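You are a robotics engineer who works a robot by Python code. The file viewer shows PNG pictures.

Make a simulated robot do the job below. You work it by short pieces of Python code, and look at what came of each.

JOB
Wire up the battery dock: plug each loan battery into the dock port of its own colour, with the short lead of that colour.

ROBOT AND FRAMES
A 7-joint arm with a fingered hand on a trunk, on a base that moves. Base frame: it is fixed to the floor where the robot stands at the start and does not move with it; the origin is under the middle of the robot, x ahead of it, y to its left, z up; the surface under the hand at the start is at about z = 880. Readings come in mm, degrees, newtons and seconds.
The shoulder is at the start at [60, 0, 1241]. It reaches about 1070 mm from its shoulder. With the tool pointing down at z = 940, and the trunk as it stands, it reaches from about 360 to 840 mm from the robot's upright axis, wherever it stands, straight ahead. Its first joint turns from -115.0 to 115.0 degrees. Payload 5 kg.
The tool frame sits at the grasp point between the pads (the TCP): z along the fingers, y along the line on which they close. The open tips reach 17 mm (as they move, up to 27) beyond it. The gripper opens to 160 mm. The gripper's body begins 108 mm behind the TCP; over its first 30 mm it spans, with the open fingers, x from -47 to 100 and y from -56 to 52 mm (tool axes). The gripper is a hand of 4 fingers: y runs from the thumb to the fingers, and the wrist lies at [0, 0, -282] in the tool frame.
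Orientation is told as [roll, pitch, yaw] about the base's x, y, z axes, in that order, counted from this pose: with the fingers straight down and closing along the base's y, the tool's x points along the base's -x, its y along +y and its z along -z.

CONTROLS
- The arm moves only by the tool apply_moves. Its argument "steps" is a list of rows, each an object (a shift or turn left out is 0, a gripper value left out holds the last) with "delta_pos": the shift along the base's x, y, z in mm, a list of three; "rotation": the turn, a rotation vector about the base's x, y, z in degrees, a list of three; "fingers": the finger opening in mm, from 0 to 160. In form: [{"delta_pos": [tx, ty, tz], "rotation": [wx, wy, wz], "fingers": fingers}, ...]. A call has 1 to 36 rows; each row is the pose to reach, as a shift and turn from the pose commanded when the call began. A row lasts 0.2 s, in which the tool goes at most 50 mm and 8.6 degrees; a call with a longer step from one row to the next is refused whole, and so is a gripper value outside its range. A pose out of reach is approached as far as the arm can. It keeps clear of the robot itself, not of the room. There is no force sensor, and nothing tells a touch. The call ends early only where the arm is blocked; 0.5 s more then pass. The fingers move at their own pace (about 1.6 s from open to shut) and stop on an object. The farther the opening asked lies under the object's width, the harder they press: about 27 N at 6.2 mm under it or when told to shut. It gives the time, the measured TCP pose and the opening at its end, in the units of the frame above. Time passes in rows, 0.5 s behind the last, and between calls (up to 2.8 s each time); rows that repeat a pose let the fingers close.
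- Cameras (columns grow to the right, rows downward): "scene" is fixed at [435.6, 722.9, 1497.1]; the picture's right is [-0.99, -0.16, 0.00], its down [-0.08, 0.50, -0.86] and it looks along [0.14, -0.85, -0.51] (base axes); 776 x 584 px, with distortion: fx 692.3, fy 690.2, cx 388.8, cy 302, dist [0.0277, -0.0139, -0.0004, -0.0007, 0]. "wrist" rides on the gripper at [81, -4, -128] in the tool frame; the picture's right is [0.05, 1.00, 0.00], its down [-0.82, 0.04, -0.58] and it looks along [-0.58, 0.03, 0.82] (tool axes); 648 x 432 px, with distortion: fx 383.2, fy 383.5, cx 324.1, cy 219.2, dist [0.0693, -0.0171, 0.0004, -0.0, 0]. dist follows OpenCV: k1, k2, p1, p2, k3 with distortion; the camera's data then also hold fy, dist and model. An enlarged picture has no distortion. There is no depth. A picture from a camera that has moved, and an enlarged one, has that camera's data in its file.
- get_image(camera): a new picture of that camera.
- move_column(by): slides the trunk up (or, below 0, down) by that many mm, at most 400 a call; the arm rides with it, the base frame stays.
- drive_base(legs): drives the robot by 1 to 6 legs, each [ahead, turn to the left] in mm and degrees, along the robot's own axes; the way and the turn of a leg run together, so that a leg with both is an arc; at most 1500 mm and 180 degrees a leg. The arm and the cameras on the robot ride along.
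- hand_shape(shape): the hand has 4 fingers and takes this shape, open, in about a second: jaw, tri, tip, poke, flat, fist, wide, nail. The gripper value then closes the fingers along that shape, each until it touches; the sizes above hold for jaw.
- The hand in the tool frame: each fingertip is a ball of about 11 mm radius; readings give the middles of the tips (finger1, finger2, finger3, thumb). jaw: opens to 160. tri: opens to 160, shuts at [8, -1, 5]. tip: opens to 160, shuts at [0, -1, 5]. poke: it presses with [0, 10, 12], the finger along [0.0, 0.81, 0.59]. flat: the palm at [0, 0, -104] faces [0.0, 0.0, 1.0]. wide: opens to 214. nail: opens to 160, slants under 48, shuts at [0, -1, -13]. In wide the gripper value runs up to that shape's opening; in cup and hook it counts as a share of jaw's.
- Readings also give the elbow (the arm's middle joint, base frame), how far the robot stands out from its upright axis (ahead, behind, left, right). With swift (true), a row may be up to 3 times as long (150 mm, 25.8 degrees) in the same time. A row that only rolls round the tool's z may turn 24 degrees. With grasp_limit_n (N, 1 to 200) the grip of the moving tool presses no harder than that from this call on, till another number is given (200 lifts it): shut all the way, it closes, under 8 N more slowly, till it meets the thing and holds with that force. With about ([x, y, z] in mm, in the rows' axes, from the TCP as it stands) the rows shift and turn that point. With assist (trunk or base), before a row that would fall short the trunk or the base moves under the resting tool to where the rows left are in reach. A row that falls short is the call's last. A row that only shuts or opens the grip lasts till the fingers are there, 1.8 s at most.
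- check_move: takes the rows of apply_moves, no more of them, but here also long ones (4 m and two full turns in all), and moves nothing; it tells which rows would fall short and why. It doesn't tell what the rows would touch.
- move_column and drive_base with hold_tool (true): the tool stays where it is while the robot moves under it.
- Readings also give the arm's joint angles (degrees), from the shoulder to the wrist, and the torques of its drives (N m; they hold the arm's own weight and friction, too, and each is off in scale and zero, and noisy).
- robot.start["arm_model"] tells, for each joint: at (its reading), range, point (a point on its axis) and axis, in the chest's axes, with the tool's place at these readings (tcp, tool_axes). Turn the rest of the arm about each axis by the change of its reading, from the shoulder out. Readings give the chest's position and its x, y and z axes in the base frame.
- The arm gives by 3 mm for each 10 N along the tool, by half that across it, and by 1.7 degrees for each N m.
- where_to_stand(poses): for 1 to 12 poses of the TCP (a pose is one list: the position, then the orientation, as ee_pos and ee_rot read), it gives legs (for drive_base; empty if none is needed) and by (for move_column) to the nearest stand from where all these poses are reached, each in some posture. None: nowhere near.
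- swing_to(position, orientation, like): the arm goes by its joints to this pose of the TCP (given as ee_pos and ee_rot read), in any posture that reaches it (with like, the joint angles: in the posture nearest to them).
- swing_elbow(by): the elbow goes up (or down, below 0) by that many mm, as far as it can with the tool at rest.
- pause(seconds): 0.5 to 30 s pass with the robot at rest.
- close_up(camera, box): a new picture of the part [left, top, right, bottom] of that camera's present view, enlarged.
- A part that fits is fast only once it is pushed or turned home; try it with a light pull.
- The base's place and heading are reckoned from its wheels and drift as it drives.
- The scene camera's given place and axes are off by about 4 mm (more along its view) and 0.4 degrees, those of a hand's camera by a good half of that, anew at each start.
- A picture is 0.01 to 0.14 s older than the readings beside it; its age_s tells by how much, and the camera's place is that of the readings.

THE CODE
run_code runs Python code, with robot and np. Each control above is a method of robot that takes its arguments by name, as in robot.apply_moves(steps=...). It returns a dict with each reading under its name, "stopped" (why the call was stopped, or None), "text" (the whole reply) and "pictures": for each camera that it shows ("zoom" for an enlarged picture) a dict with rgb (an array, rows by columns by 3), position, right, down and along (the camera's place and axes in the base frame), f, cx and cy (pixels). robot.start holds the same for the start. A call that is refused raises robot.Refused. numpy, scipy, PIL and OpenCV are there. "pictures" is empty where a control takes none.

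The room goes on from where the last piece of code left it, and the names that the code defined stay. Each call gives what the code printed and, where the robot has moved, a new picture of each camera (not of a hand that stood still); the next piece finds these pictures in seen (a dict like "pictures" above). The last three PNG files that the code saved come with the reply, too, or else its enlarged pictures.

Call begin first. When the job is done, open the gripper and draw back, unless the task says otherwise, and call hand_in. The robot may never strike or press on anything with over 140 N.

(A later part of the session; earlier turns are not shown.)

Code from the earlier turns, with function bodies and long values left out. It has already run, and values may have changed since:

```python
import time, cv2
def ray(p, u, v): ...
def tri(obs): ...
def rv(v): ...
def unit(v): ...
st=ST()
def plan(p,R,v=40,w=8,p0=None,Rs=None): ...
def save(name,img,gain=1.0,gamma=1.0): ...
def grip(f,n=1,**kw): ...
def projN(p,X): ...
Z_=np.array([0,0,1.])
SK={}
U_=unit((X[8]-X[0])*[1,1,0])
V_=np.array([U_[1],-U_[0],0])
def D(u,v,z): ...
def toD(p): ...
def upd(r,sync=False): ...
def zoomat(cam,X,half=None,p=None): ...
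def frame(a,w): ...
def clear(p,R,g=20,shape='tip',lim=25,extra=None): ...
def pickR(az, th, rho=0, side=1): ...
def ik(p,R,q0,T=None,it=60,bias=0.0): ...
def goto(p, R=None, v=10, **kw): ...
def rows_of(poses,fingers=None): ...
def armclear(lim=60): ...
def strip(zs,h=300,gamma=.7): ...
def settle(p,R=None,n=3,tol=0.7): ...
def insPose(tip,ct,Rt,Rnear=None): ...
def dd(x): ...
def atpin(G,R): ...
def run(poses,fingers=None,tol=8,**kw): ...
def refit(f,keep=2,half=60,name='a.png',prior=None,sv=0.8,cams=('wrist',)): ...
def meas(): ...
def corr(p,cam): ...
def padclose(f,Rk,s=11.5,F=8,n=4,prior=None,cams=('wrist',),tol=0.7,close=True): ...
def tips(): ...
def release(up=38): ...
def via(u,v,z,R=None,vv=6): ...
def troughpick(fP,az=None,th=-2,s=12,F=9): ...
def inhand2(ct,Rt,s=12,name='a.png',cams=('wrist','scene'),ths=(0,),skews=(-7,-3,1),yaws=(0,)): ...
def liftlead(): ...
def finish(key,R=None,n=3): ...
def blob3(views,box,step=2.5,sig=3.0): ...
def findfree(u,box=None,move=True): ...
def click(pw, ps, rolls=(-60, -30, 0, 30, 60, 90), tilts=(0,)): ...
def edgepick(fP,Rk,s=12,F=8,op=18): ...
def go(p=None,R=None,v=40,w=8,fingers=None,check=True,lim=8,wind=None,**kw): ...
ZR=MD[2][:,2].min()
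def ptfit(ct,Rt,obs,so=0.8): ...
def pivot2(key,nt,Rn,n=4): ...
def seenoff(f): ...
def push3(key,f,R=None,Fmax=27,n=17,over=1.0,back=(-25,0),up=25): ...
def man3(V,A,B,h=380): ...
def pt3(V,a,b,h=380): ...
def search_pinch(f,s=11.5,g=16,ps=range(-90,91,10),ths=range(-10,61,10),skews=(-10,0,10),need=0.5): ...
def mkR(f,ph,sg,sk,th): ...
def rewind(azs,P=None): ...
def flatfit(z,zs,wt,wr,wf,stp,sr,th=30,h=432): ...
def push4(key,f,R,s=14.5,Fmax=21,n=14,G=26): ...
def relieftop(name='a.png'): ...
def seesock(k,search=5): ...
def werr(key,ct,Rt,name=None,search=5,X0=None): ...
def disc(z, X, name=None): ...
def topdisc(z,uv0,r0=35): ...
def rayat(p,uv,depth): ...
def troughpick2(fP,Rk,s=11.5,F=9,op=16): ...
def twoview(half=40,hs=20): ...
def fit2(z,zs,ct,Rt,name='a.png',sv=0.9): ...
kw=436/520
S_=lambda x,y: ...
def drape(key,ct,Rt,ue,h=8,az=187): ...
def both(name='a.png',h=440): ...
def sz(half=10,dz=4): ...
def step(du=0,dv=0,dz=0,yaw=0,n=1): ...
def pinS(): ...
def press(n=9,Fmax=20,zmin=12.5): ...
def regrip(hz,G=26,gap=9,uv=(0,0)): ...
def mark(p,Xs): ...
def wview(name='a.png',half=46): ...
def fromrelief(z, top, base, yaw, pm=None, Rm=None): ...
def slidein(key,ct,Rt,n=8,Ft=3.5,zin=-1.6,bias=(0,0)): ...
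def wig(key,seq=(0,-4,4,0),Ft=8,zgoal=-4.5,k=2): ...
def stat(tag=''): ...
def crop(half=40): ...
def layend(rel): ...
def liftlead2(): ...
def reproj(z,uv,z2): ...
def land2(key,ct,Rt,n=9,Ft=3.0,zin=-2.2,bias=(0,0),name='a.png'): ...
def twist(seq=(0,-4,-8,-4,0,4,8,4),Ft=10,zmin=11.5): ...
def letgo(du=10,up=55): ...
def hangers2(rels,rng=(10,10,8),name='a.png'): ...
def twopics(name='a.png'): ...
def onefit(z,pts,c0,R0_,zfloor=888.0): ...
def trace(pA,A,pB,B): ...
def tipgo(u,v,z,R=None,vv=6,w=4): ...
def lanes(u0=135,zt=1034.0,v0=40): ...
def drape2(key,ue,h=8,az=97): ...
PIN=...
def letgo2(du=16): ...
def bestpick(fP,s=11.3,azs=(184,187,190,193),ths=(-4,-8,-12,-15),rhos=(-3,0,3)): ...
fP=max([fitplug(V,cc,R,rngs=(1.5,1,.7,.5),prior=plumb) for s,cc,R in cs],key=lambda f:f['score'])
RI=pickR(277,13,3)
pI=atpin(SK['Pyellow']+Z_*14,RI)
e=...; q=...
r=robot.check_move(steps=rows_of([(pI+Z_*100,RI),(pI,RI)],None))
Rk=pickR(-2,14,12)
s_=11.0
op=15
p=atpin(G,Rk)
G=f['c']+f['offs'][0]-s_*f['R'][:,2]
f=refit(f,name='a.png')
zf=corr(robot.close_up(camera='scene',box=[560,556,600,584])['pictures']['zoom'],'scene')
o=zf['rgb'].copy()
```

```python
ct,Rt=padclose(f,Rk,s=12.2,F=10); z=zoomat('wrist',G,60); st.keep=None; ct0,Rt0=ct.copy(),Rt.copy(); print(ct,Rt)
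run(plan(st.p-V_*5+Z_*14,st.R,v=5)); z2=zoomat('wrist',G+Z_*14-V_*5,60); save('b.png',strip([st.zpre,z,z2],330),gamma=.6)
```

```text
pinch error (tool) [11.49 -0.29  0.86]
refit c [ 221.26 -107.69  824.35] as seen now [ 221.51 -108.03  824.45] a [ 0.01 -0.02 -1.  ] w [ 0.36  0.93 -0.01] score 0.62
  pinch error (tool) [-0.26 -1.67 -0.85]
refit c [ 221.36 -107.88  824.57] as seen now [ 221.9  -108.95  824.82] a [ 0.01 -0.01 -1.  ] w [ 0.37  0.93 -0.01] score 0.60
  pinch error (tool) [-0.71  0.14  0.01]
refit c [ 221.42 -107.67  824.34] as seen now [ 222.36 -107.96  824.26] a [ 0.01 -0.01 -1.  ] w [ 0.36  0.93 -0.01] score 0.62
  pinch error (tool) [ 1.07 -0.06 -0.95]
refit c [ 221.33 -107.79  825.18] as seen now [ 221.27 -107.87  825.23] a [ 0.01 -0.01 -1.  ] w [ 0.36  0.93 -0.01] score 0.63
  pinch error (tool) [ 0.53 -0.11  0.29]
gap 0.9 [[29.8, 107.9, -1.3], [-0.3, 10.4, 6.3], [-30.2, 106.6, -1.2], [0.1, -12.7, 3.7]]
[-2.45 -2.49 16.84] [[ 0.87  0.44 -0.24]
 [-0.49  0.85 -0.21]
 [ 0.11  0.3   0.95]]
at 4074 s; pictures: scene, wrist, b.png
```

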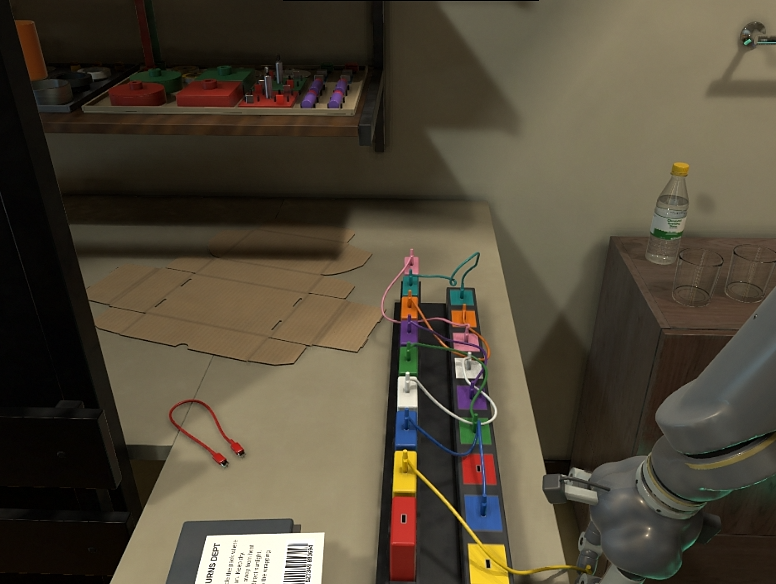

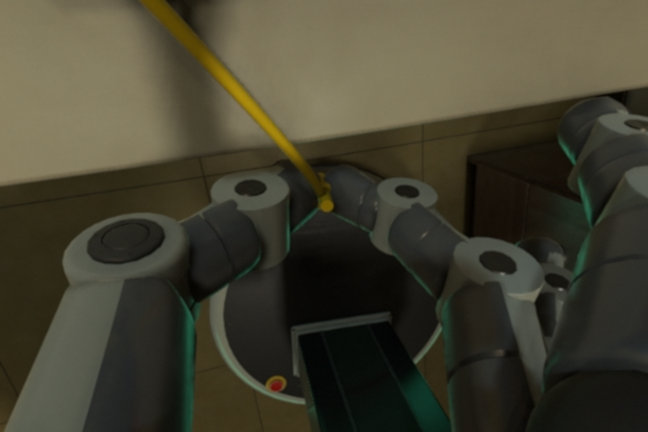

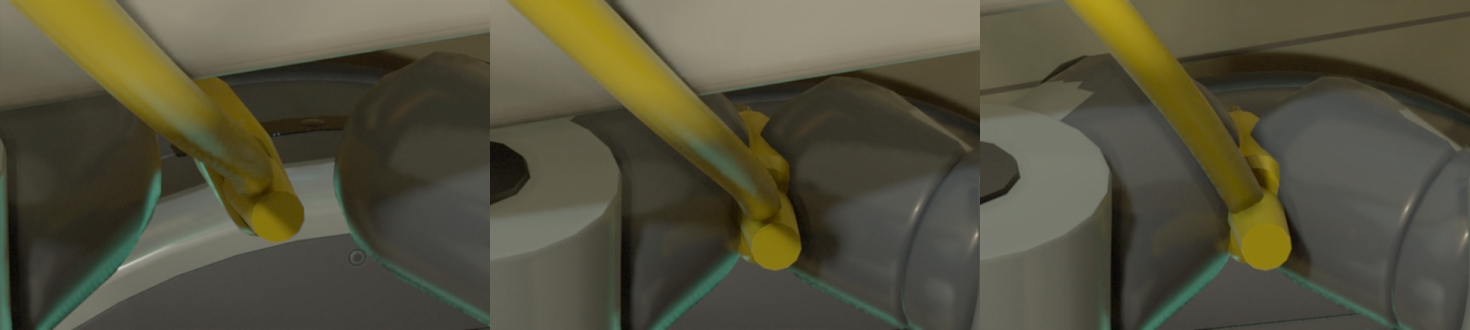

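```python
off=st.p-meas()[0]
via(222,-113,915,vv=8); via(230,-100,975,pickR(355,8,8),vv=10); via(240,-80,1040,pickR(340,4,4),vv=10); via(235,-70,1065,pickR(308,0,0),vv=10); upd(robot.pause(seconds=1)); print(st.last['finger_gap'],st.last['joint angles']); armclear(); z,zs=twopics()
```

```text
0.9 [-33.7, 28.2, -13.6, 111.1, -3.5, 48.6, 145.5]
clear [] elbow [ 183.63 -359.82 1619.  ]
at 4083 s; pictures: scene, wrist, a.png
```

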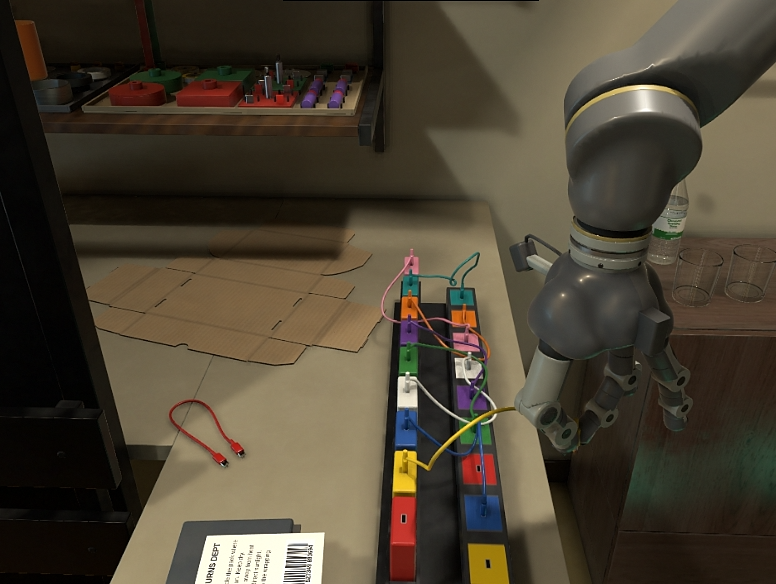

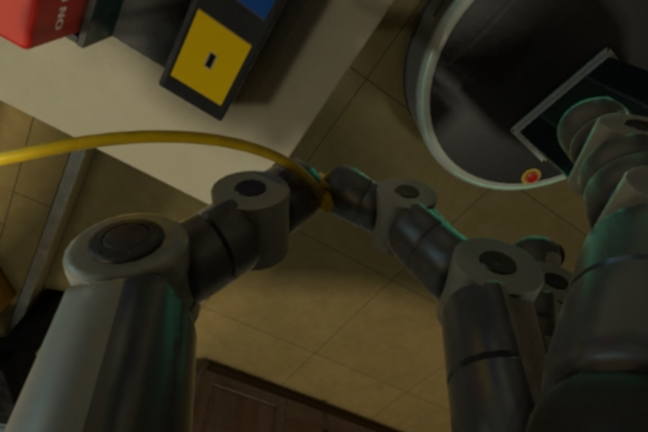

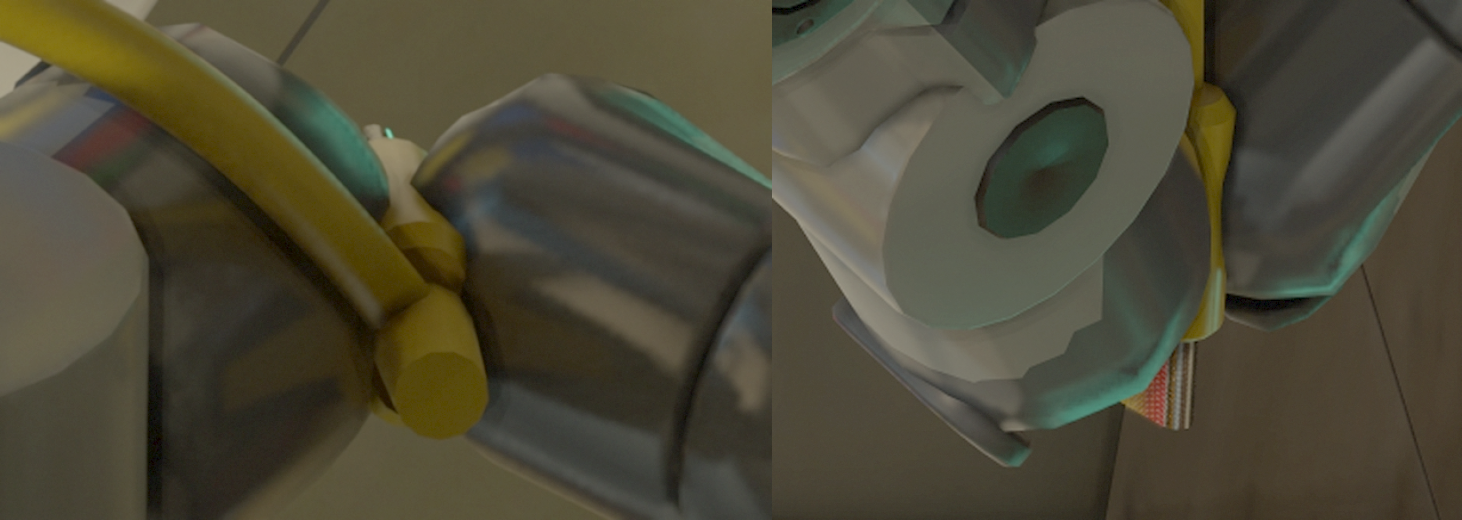

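```python
obs=[(z,np.array([0,0,ZR]),np.array([441,395])*kw),(z,np.array([3.9,0,7.1]),np.array([381,124])*kw),(zs,np.array([-3.2,0,7.1]),S_(1176,422))]
c1,R1=ptfit(ct0,frame(unit(np.array([-0.24,-0.12,0.96])),np.array([1.,0,0])),obs,so=0.4); c2,R2=fit2(z,zs,c1,R1,sv=0.6)
ct=(c1+c2)/2; a=unit(R1[:,2]+R2[:,2]); Rt=frame(a,np.array([1,0.02,0])); key='Pyellow'
pI,RI=insPose(SK[key],ct,Rt,pickR(277,0,0))
for dl in (0,-2,-3.5):
    R_=rv(U_*dl)@RI; p_=SK[key]-R_@(ct+7.2*Rt[:,2]); print(dl,dd(R_[:,1]).round(2),dd(R_[:,2]).round(2),clear(p_-Z_*3,R_,3,'tip',15),np.round(ik(p_,R_,st.last['joint angles'])[0]))
```

```text
in hand [-1.52 -0.69 12.56] theta -12.6 skew -4.9 w [ 0.98 -0.03  0.22] res [ 0.   -0.    0.02  0.01 -0.02  0.02] [-0.18 -0.07  0.11]
in hand [-1.3  -1.85 12.56] theta -13.0 skew -6.1 w [0.97 0.   0.23] score 0.62 [-1.26 -0.28  0.61] pads [-0.44 -0.47 -7.65]
0 [ 0.  -1.   0.1] [-0.22 -0.09 -0.97] [(-1.0, 'thumb', 'bats'), (-0.4, 'thumb', 'dock'), (1.8, 'finger', 'dock')] [-50.  61. -34.  84.   8.  63. 169.]
-2 [ 0.   -1.    0.06] [-0.22 -0.06 -0.97] [(0.1, 'thumb', 'dock'), (1.4, 'finger', 'dock'), (1.6, 'thumb', 'bats')] [-51.  60. -34.  87.   9.  59. 170.]
-3.5 [ 0.   -1.    0.04] [-0.22 -0.03 -0.97] [(0.4, 'thumb', 'dock'), (1.1, 'finger', 'dock'), (3.7, 'thumb', 'bats')] [-52.  59. -35.  88.  10.  57. 171.]
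at 4083 s; pictures: a.png
```

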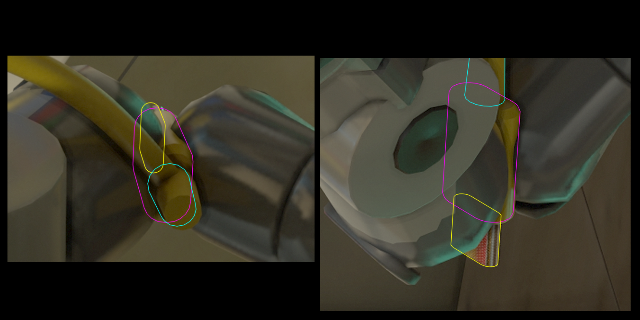

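```python
Rk=pickR(-4,14,9); pT=D(221.5,-109,831)-Rk@ct; print(clear(pT,Rk,15,'tip',12),clear(pT,Rk,3,'tip',12))
off=st.p-meas()[0]; via(240,-80,1040,pickR(340,4,4),vv=10); via(232,-105,975,pickR(352,10,8),vv=10); via(224,-118,915,Rk,vv=10)
goto(pT-V_*6+Z_*22,Rk,v=8,check=False); goto(pT-V_*2,Rk,v=5,check=False); armclear(15); z1=zoomat('wrist',pT+Rk@PIN,60)
grip(15,2); upd(robot.pause(seconds=1.5)); z2=zoomat('wrist',pT+Rk@PIN,60); zf=corr(robot.close_up(camera='scene',box=[556,548,604,584])['pictures']['zoom'],'scene'); save('a.png',strip([z1,z2,zf],380),gamma=.6)
```

```text
[(0.5, 'outer', 'table'), (6.6, 'thumb', 'table')] [(0.5, 'outer', 'table'), (7.8, 'thumb', 'table')]
clear [(3.0, 'outer', 'table'), (10.6, 'thumb', 'table')] elbow [ 315.58 -302.55 1485.5 ]
at 4095 s; pictures: scene, wrist, a.png
```

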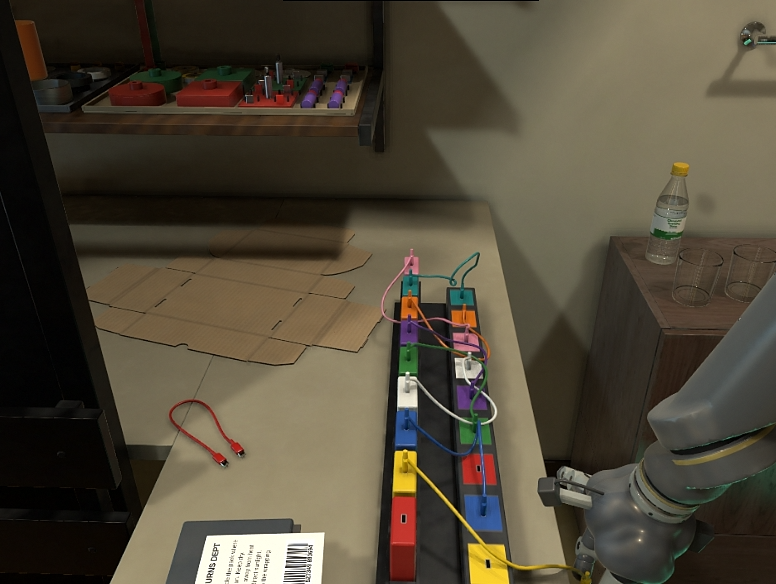

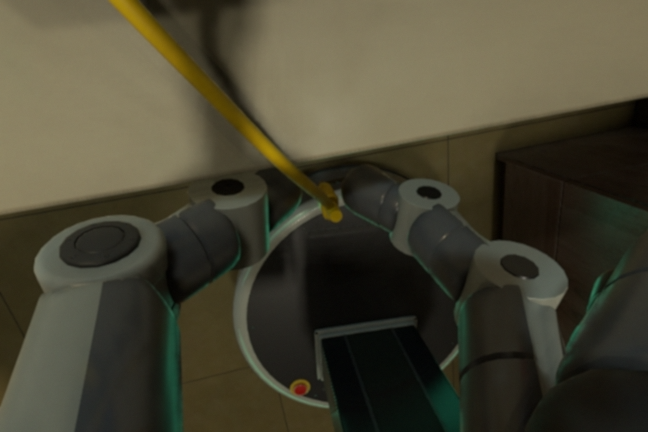

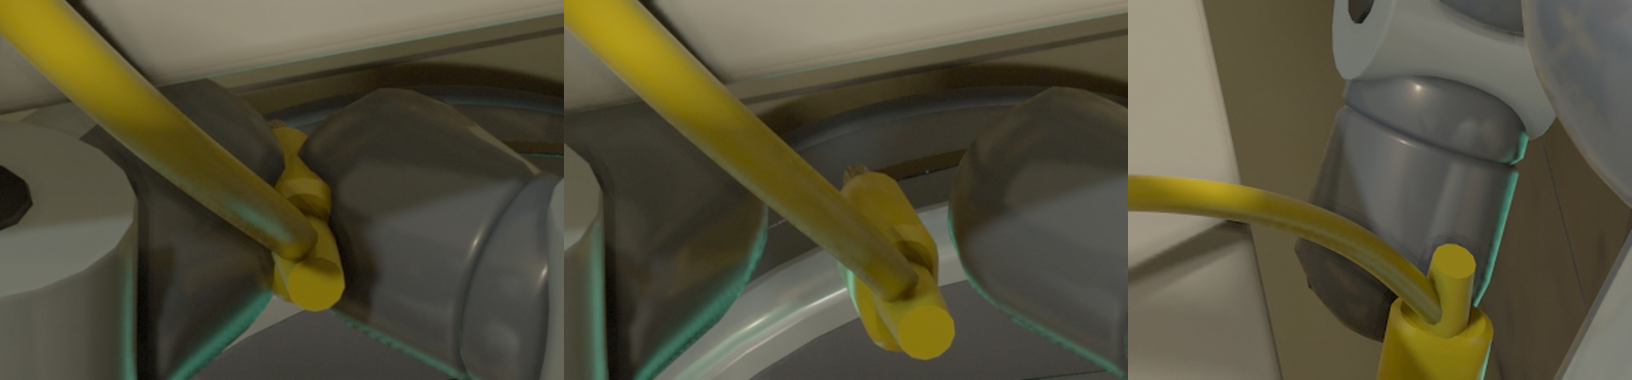

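```python
def relief(pw,ps,zw,zs_):
    X,e=tri([(zw,*pw),(zs_,*ps)]); o,r=ray(zw,*pw); X=o+r*((X-o)@r); pm,Rm=meas(); c=X-Z_*25.7
    print('relief top',toD(X),e,'c in tool',Rm.T@(c-pm),'pinch error',Rm.T@(c+Z_*11.5-pm-Rm@PIN)); return c
c=relief((362*436/380,333*436/380),(325*584/380,261*584/380),z2,zf)
Rk=pickR(-3,13,8); G=c+Z_*11.5; print(clear(atpin(G,Rk),Rk,15,'tip',12))
```

```text
relief top [ 220.45 -115.48  858.28] [0.31, 0.31] c in tool [-4.3   0.81  8.99] pinch error [-1.54  3.57 -7.04]
[]
at 4095 s; pictures: none, as the robot has not moved
```

```python
goto(atpin(G,Rk),Rk,v=4,check=False); print(settle(atpin(G,Rk),n=2,tol=0.5)); upd(robot.pause(seconds=0.7))
pm,Rm=meas(); z2=zoomat('wrist',pm+Rm@PIN,50); zf=corr(robot.close_up(camera='scene',box=[560,548,608,584])['pictures']['zoom'],'scene'); save('a.png',np.hstack([np.pad(z2['rgb'],((0,584-z2['rgb'].shape[0]),(0,0),(0,0))),zf['rgb']]),gamma=.6); print(z2['rgb'].shape,zf['rgb'].shape)
```

```text
[ 0.7   0.28 -0.86]
(436, 648, 3) (584, 776, 3)
at 4098 s; pictures: scene, wrist, a.png
```

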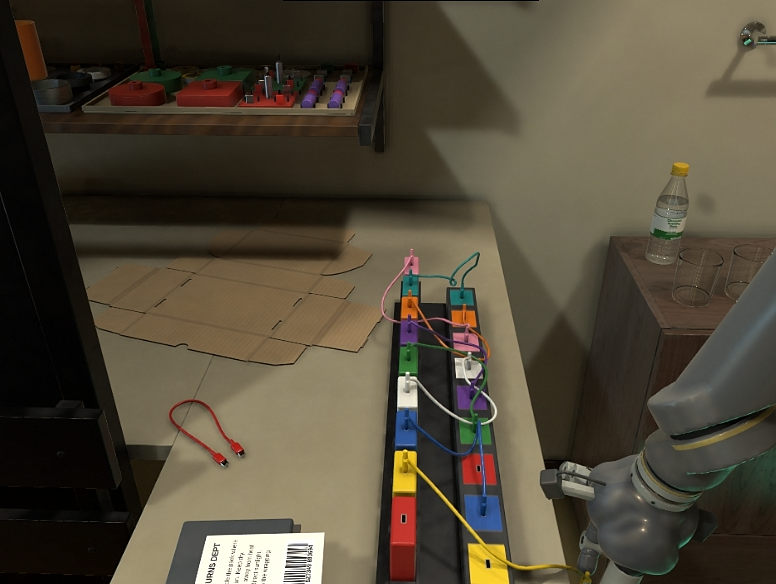

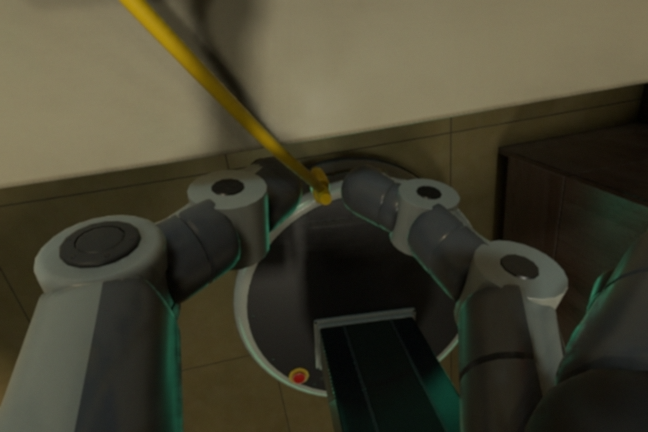

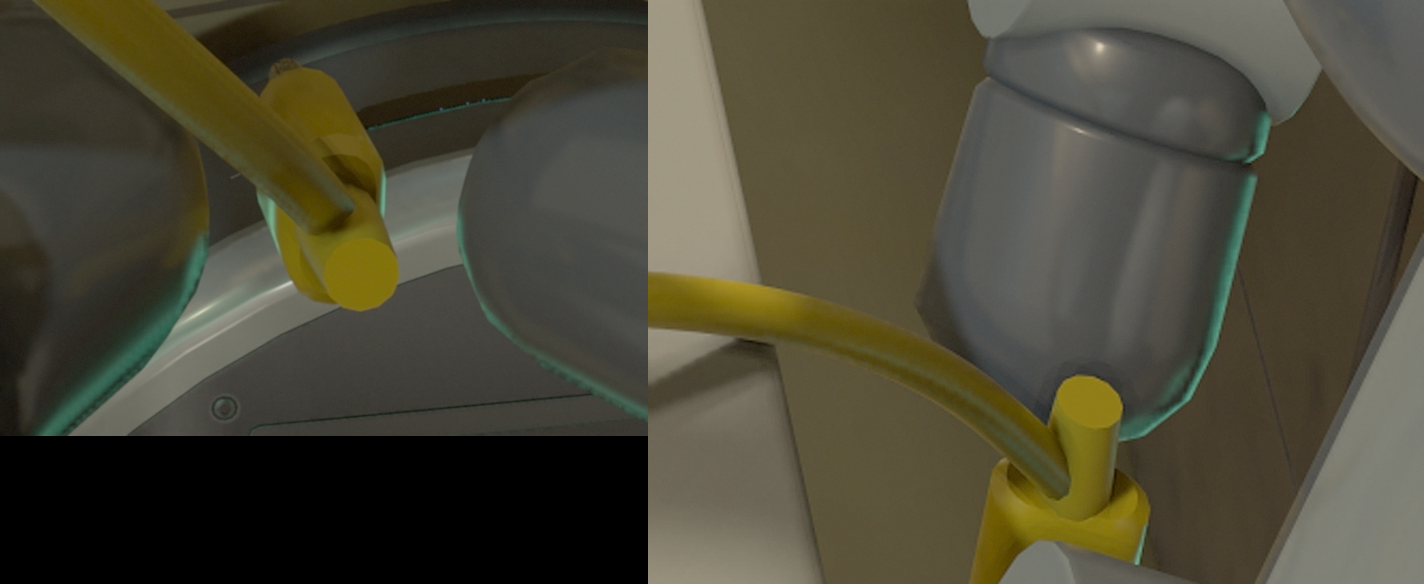

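```python
c=relief((361,274),(1089-648,402),z2,zf); pm,Rm=meas(); er=Rm.T@(c+Z_*11.5-pm-Rm@PIN)
if abs(er[0])<1.1 and abs(er[2])<1.5:
    ct0=Rm.T@(c-pm); Rt0=frame(Rm.T@(-Z_),np.array([1.,0,0])); r=grip(0,2,grasp_limit_n=10); print(r['finger_gap'])
    run(plan(st.p-V_*4+Z_*14,st.R,v=5)); off=st.p-meas()[0]
    via(222,-116,915,vv=8); via(230,-100,975,pickR(355,8,8),vv=10); via(240,-80,1040,pickR(340,4,4),vv=10); via(235,-70,1065,pickR(300,0,0),vv=10); upd(robot.pause(seconds=1)); print(st.last['finger_gap'],st.last['joint angles']); z,zs=twopics()
```

```text
relief top [ 219.88 -115.61  857.32] [0.15, 0.15] c in tool [-2.27 -2.52 18.01] pinch error [0.27 0.09 1.91]
at 4098 s; pictures: none, as the robot has not moved
```

```python
print(settle(pm+Rm@np.array([0.2,0,1.6]),n=3,tol=0.5)); pm,Rm=meas(); print(Rm.T@(c+Z_*11.5-pm-Rm@PIN))
ct0=Rm.T@(c-pm); Rt0=frame(Rm.T@(-Z_),np.array([1.,0,0])); r=grip(0,2,grasp_limit_n=10); print(r['finger_gap'],ct0)
run(plan(st.p-V_*4+Z_*14,st.R,v=5)); off=st.p-meas()[0]
via(222,-116,915,vv=8); via(230,-100,975,pickR(355,8,8),vv=10); via(240,-80,1040,pickR(340,4,4),vv=10); via(235,-70,1065,pickR(300,0,0),vv=10); upd(robot.pause(seconds=1)); print(st.last['finger_gap'],st.last['joint angles']); z,zs=twopics()
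```

```text
[ 0.16 -0.32  0.3 ]
[0.3  0.44 0.1 ]
2.3 [-2.24 -2.16 16.2 ]
2.3 [-33.1, 28.2, -13.1, 110.7, -3.6, 49.2, 153.2]
at 4111 s; pictures: scene, wrist, a.png
```

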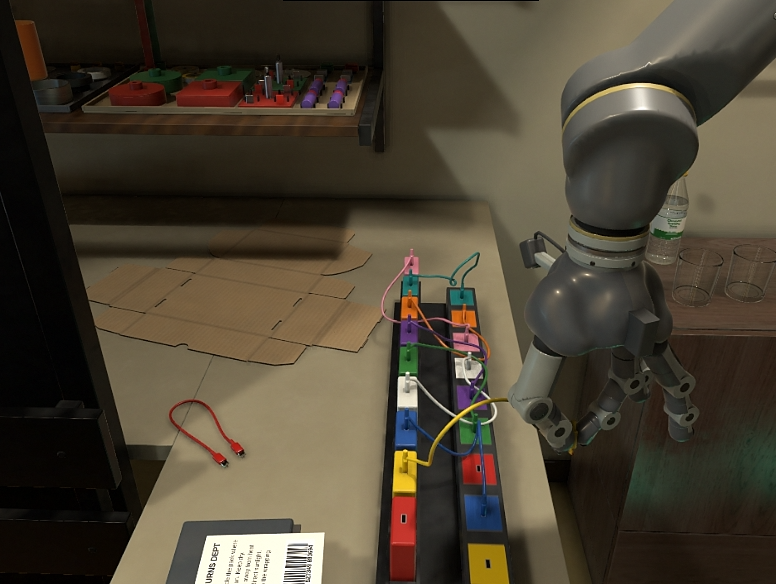

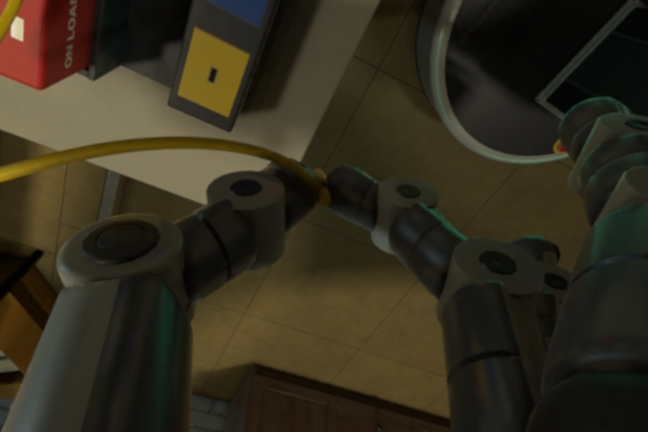

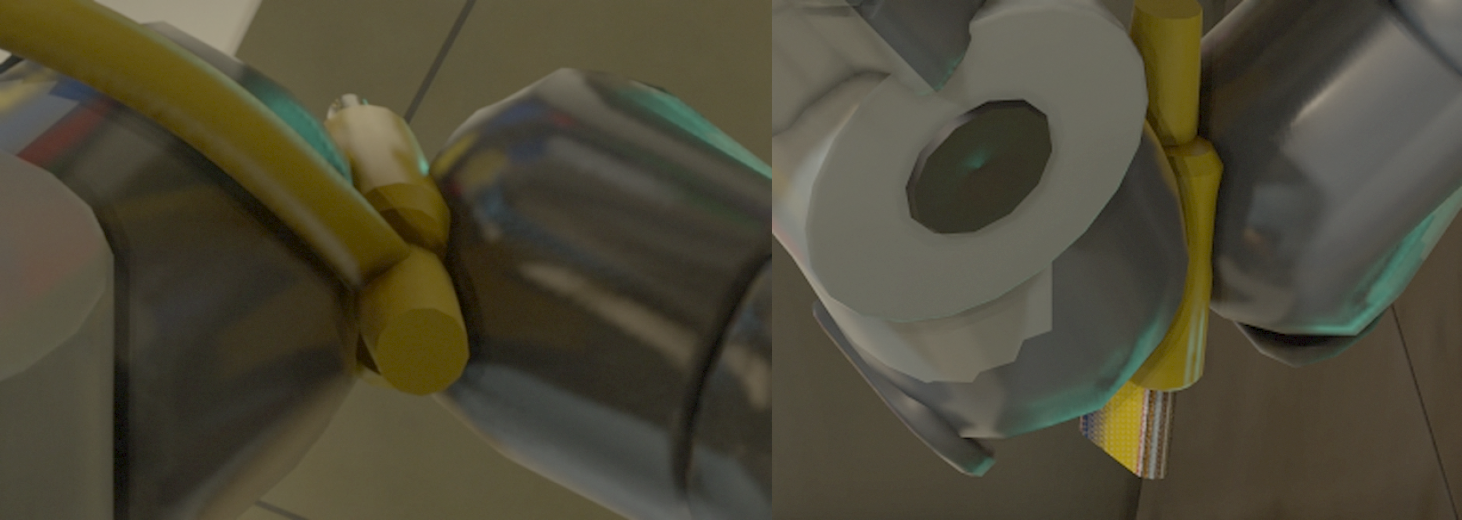

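```python
obs=[(z,np.array([0,0,ZR]),np.array([422,351])*kw),(z,np.array([3.9,0,7.1]),np.array([347,95])*kw),(zs,np.array([0,0,ZR]),S_(1170,2)),(zs,np.array([-3.2,0,7.1]),S_(1148,471)),(zs,np.array([0,0,7.1]),S_(1122,451))]
c1,R1=ptfit(ct0,frame(unit(np.array([-0.22,-0.12,0.96])),np.array([1.,0,0])),obs,so=0.6); c2,R2=fit2(z,zs,c1,R1,sv=0.6)
ct=(2*c1+c2)/3; a=unit(2*R1[:,2]+R2[:,2]); Rt=frame(a,np.array([1,0.02,0])); key='Pyellow'
pI,RI=insPose(SK[key],ct,Rt,pickR(277,0,0))
for dl in (0,-2,-3.5):
    R_=rv(U_*dl)@RI; p_=SK[key]-R_@(ct+7.2*Rt[:,2]); print(dl,dd(R_[:,1]).round(2),dd(R_[:,2]).round(2),clear(p_-Z_*5,R_,3,'tip',15),np.round(ik(p_,R_,st.last['joint angles'])[0]))
```

```text
in hand [-1.58 -2.48 15.92] theta -13.2 skew -7.1 w [ 0.97 -0.02  0.23] res [ 0.08 -0.06 -0.03  0.13 -0.06  0.25  0.07 -0.07 -0.08 -0.18] [-1.31  0.15  0.38]
in hand [-1.58 -2.66 16.16] theta -14.4 skew -5.6 w [0.96 0.07 0.25] score 0.43 [-0.17 -0.1   0.09] pads [ -1.23   0.14 -11.26]
0 [ 0.01 -0.99  0.11] [-0.23 -0.11 -0.97] [(-1.3, 'thumb', 'bats'), (0.9, 'thumb', 'dock'), (3.5, 'finger', 'dock')] [-49.  60. -32.  83.   4.  65. 171.]
-2 [ 0.01 -1.    0.08] [-0.23 -0.08 -0.97] [(1.3, 'thumb', 'dock'), (1.5, 'thumb', 'bats'), (3.1, 'finger', 'dock')] [-53.  61. -37.  85.  10.  63. 168.]
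-3.5 [ 0.01 -1.    0.05] [-0.23 -0.05 -0.97] [(1.6, 'thumb', 'dock'), (2.7, 'finger', 'dock'), (3.7, 'thumb', 'bats')] [-55.  61. -39.  87.  13.  61. 168.]
at 4111 s; pictures: a.png
```

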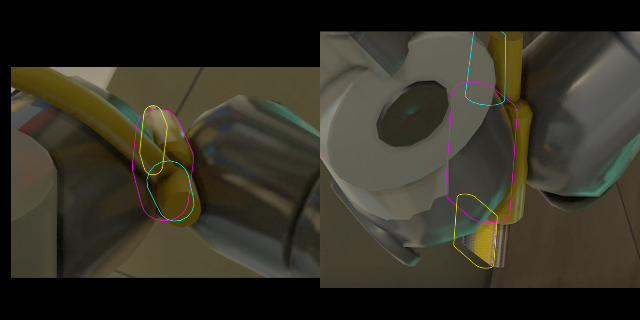

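```python
ct=c1.copy(); Rt=frame(R1[:,2],np.array([1,0.03,0])); pI,RI=insPose(SK[key],ct,Rt,pickR(277,0,0)); RI=rv(U_*-3.2)@RI
tipgo(255,-55,1020,RI,vv=8); print(st.last['joint angles']); z1=zoomat('scene',D(230,20,1000),110); tipgo(266,-15,985,vv=8); tipgo(265,0,950,vv=7); upd(robot.pause(seconds=.5)); tipgo(264,0,929,vv=5); print(st.last['joint angles'])
st.ref=st.last; st.nb=None; e,s,X=werr(key,ct,Rt); print(dd(e),s,dd(X-SK[key])); both(); save('b.png',z1['rgb'],gamma=.7)
```

```text
[-56.9, 43.7, -36.6, 99.0, -0.6, 62.8, 173.1]
[-60.2, 65.7, -49.1, 86.1, 21.5, 67.6, 158.7]
[ 1.69 -1.23  9.34] 1.4721827507019043 [0.5 0.6 0. ]
at 4119 s; pictures: scene, wrist, a.png, b.png
```

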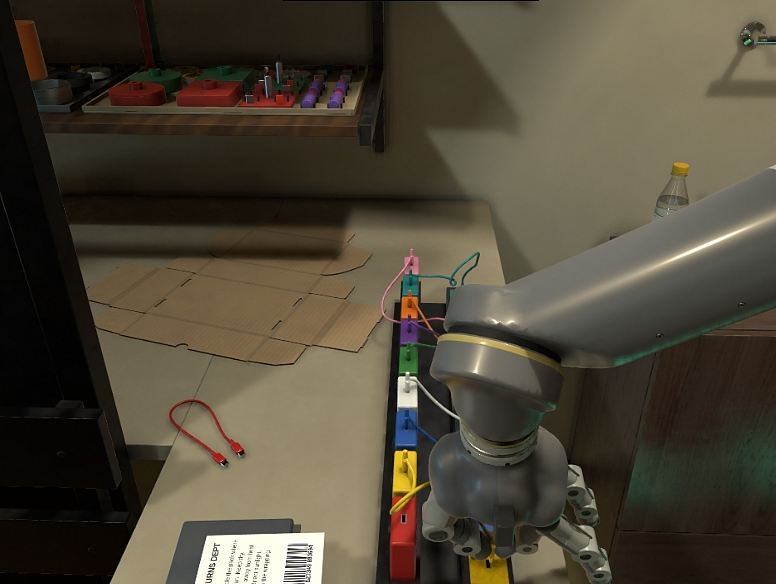

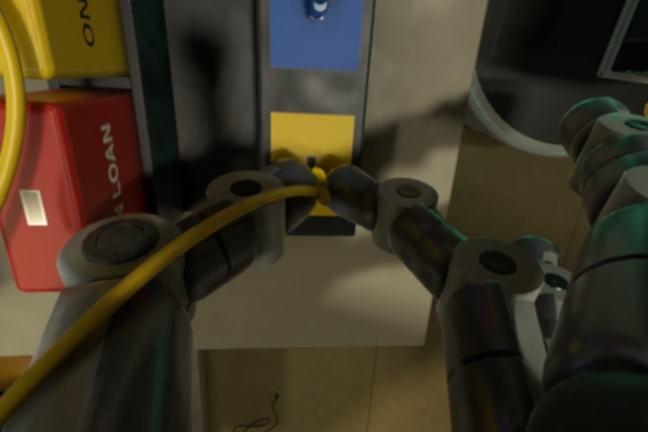

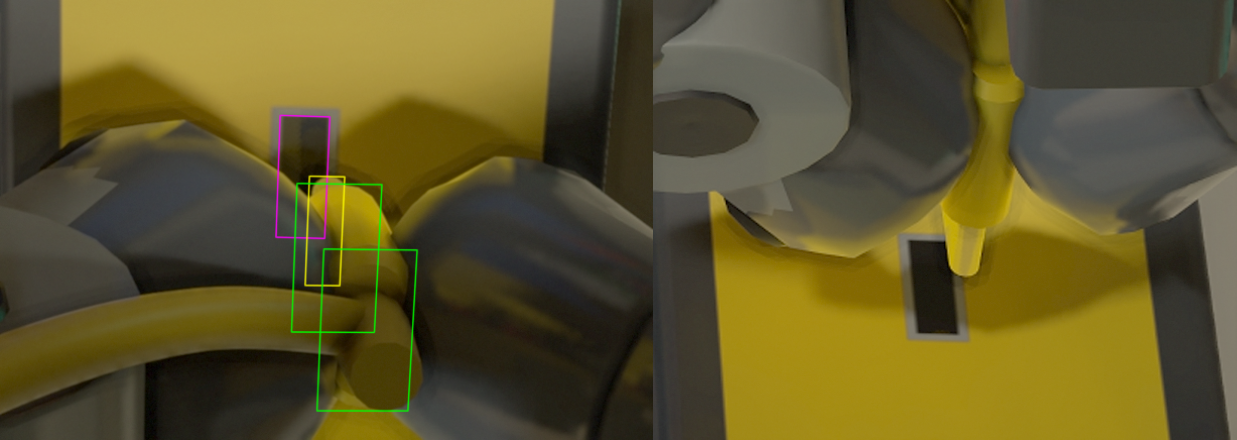

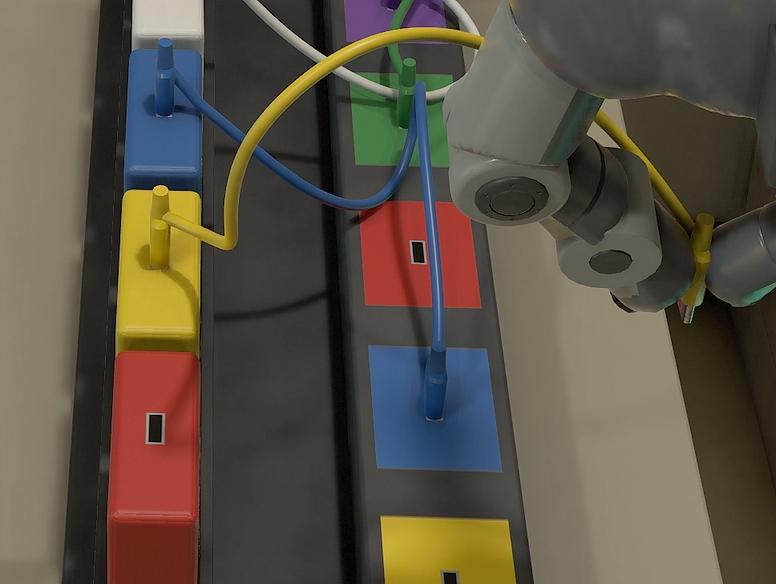

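```python
ims=[]
step(-1.4,1.3,-4,n=2); ims.append(sz()); step(0,0,-2.6,n=2); ims.append(sz())
e,s,X=werr(key,ct,Rt); print(dd(e),s,dd(X-SK[key])); save('a.png',strip([dict(rgb=st.ov)]+[dict(rgb=i) for i in ims],520))
```

```text
tip-S [-0.7  0.9  4.1] F [-0.1 -0.2  0.8] 2.2
  tip-S [0.6 0.5 1.5] F [-0.2 -1.1  1.4] 2.2
[-0.01 -0.14  1.5 ] 1.120802879333496 [0.6 0.6 0. ]
at 4120 s; pictures: scene, wrist, a.png
```

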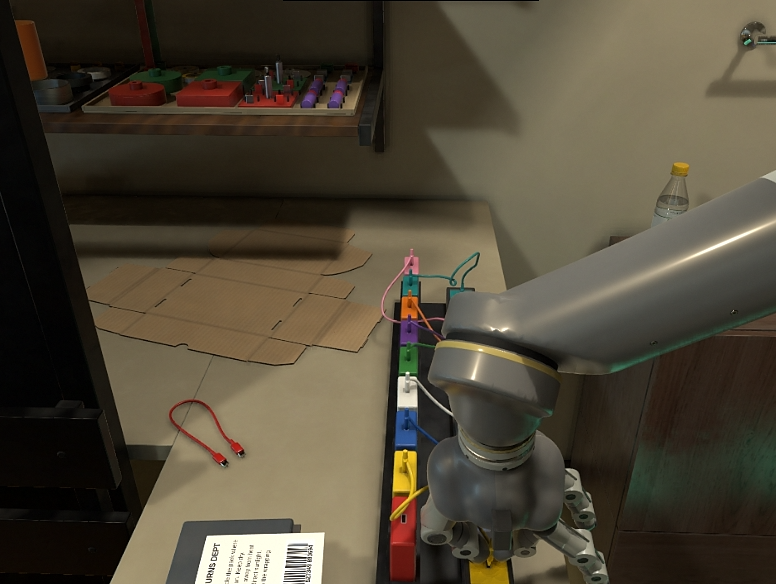

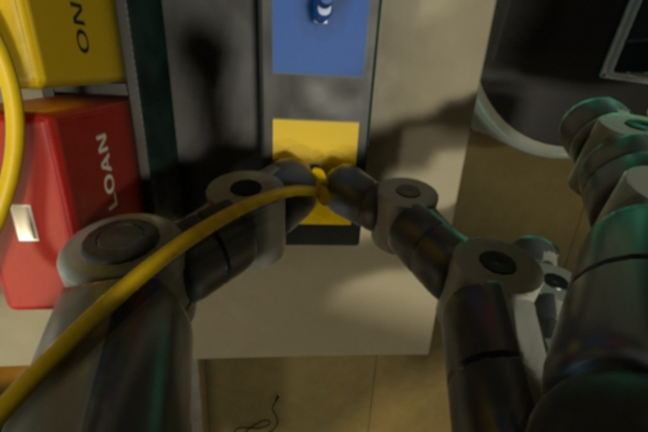

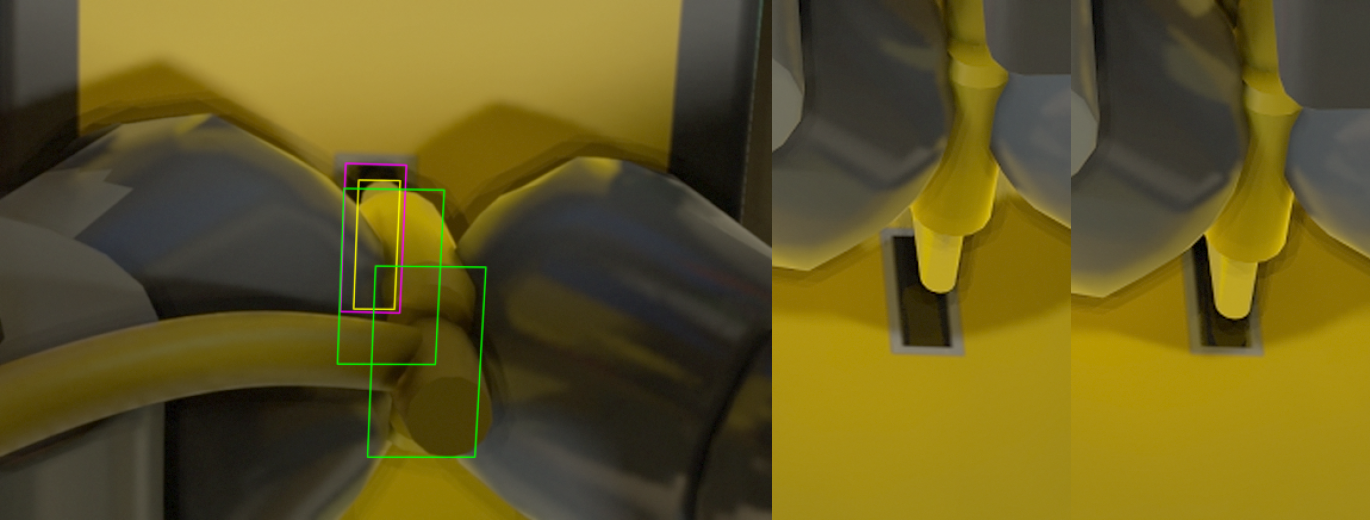

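```python
step(0.3,0.3,-1.4,n=2); im=sz()[:,60:280]; grip(0,1,grasp_limit_n=20); st.ref=st.last; ims=press(Fmax=13,zmin=13.6); save('a.png',np.hstack([im]+ims[::2]+[ims[-1]]),gamma=.9)
```

```text
tip-S [-0.2  1.2  1.3] F [-0.2 -1.   1.5] 2.2
  pinch-S [-0.  -0.2 17.6] F [-0.4 -0.2  2.3] 1.6
  pinch-S [ 0.7  0.9 17.8] F [-0.5 -1.   4. ] 1.6
  pinch-S [ 1.   0.5 16.6] F [-0.3  1.8  3.1] 1.6
  pinch-S [ 1.1  0.9 15.9] F [0.2 0.1 4.9] 1.6
  pinch-S [ 1.   1.2 14.8] F [0.1 0.9 6.8] 1.6
  pinch-S [ 1.7  1.7 14.5] F [-0.6 -1.6  9. ] 1.6
  pinch-S [ 1.6  1.7 14.3] F [-0.9  0.8 11.1] 1.8
  pinch-S [ 1.6  2.  14.6] F [-1.   0.5 14.3] 1.9
at 4125 s; pictures: scene, wrist, a.png
```

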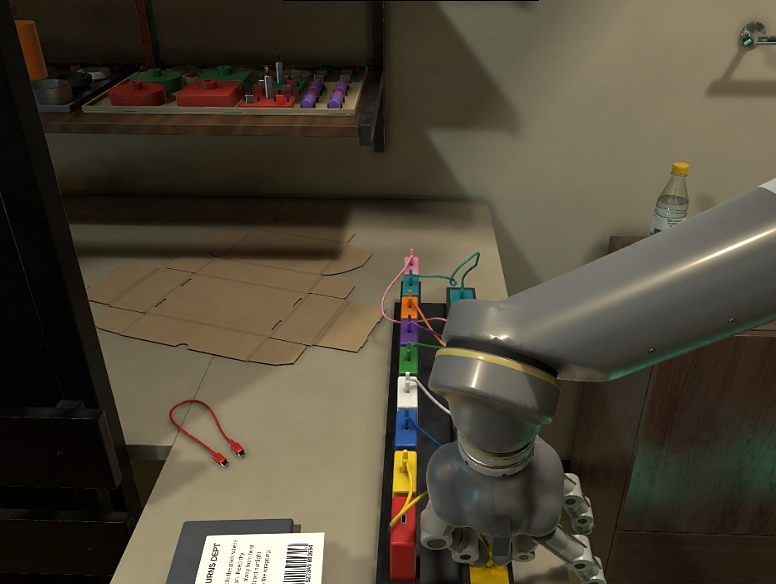

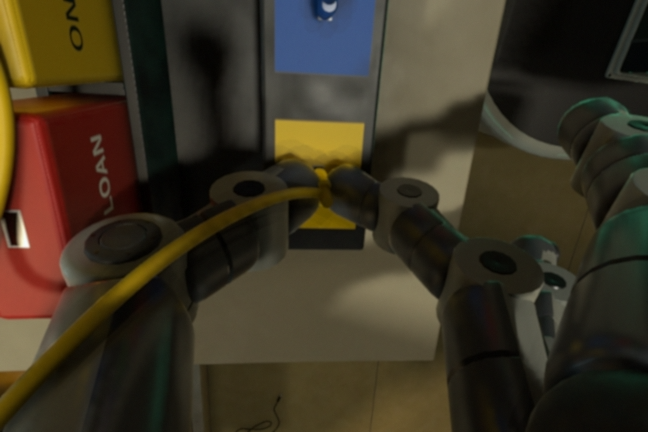

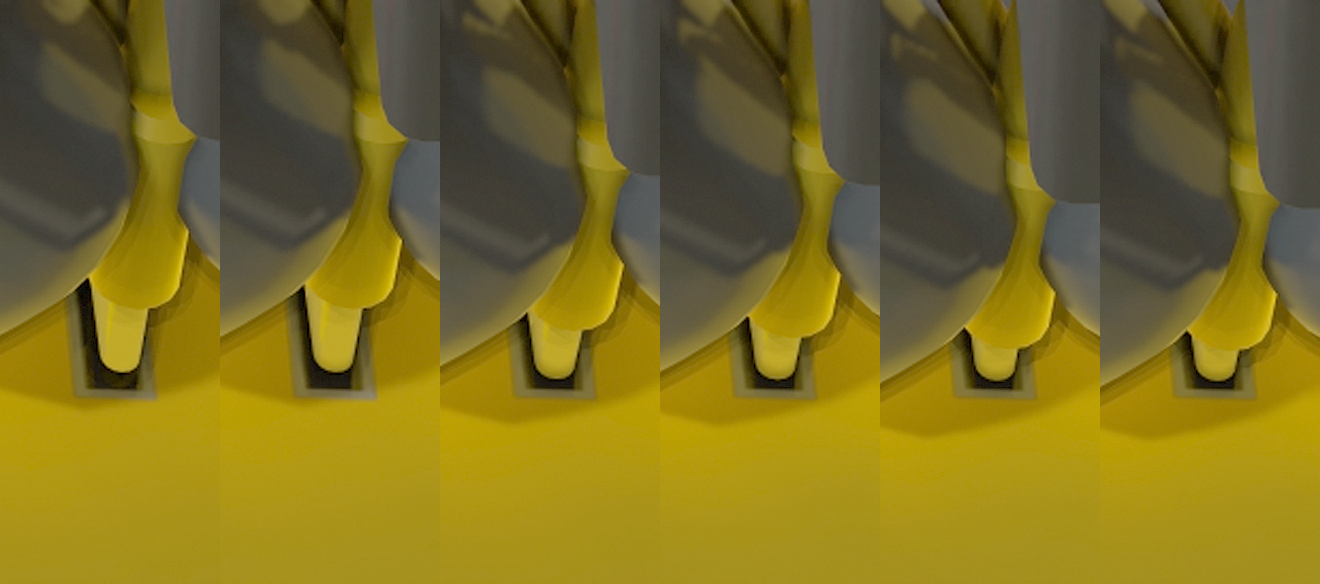

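```python
im0=regrip(21.0,uv=(0.3,0.6),G=27,gap=7); ims=press(n=16,Fmax=24,zmin=14); save('a.png',np.hstack([im0]+ims[::2][:6]+[ims[-1]]),gamma=.9)
```

```text
regrip at [ 0.   0.8 20.3]
  pinch-S [ 0.3  0.8 20. ] F [-0.3 -0.7  2.1] 1.0
  pinch-S [ 0.2  1.1 19.8] F [-0.4 -0.5  4.5] 1.0
  pinch-S [ 0.5  1.8 19.8] F [-0.2 -0.9  7. ] 1.1
  pinch-S [-0.3  0.7 20.1] F [-0.3  1.4  6.7] 1.2
  pinch-S [ 0.3  1.6 18.2] F [-0.2  0.5 10.9] 1.3
  pinch-S [-0.6  1.  17.8] F [ 0.1  0.3 13. ] 1.3
  pinch-S [-0.9  1.1 17.8] F [ 0.6  1.5 11.4] 1.3
  pinch-S [-2.   1.4 15. ] F [ 0.7  0.9 10.6] 1.3
  pinch-S [-1.7  1.5 14.6] F [ 1.6  0.7 11.9] 1.3
  pinch-S [-0.7  1.1 14.2] F [ 0.5 -0.1 13.9] 1.5
  pinch-S [-0.5  1.2 14.1] F [-0.6 -0.1 15.3] 1.6
  pinch-S [-0.4  1.3 13.8] F [-0.7 -1.2 19.1] 1.7
at 4135 s; pictures: scene, wrist, a.png
```

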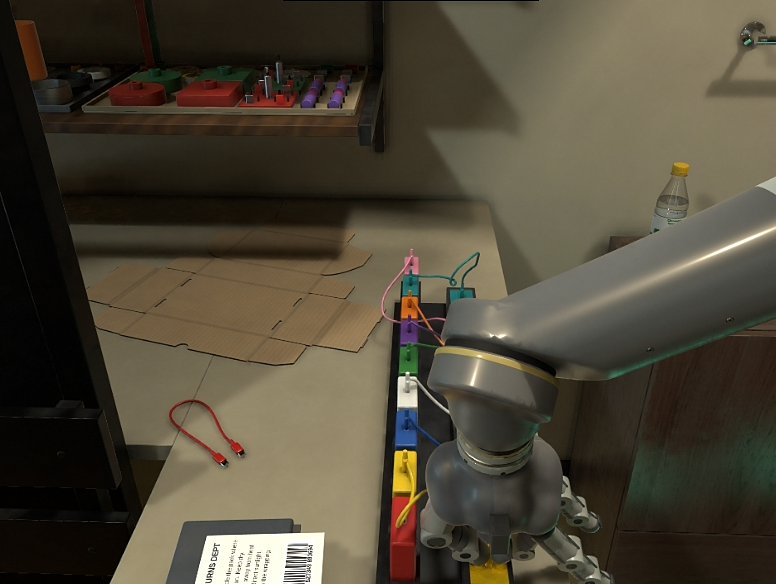

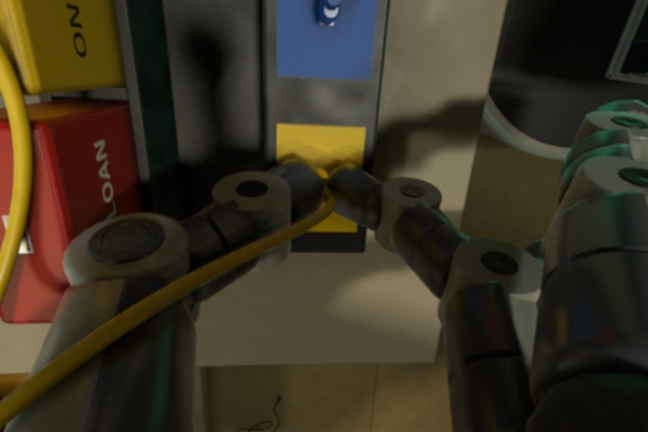

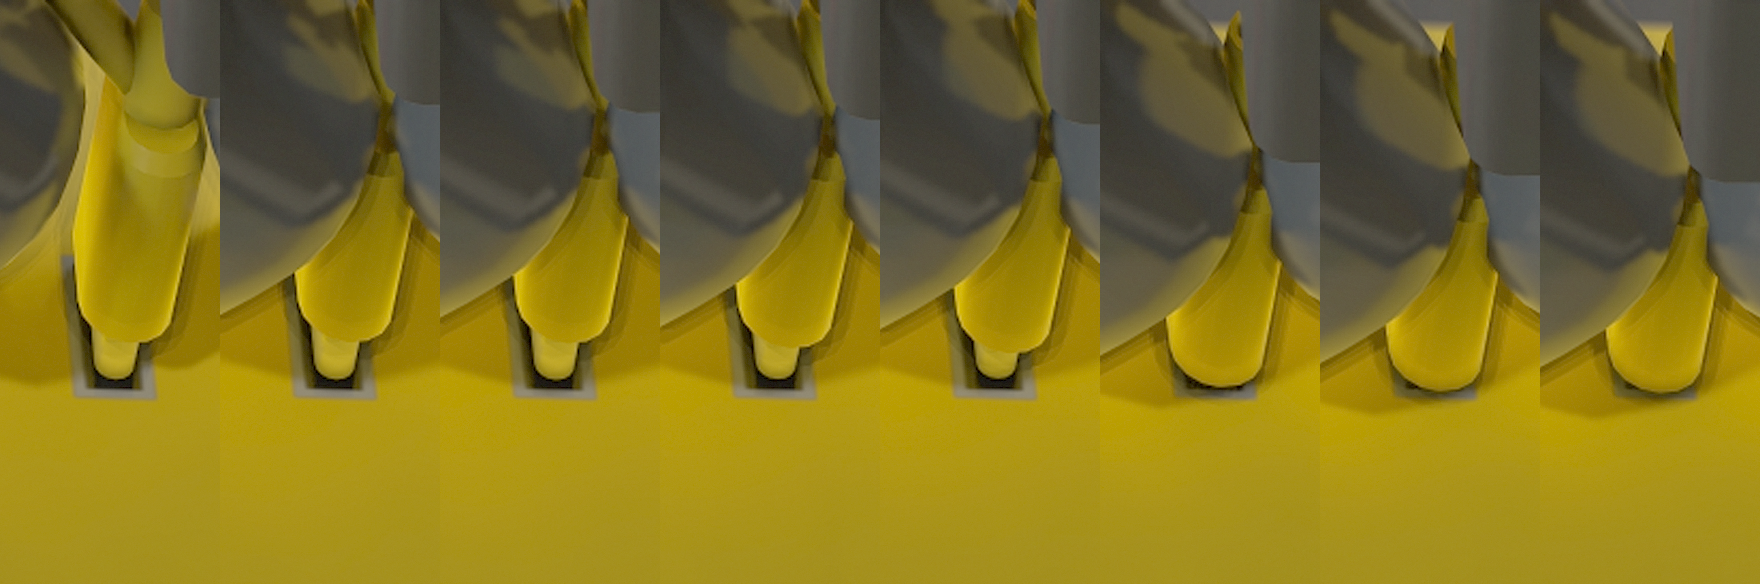

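```python
ims=press(n=4,Fmax=24,zmin=12.5); save('a.png',np.hstack(ims),gamma=.9)
```

```text
pinch-S [-0.5  2.6 13.1] F [ 0.7 -1.2 22.6] 2.0
  pinch-S [-0.5  2.6 12.9] F [ 0.9  1.7 23.5] 2.2
  pinch-S [-0.1  2.4 13.3] F [ 1.   0.4 27.4] 2.0
at 4136 s; pictures: scene, wrist, a.png
```

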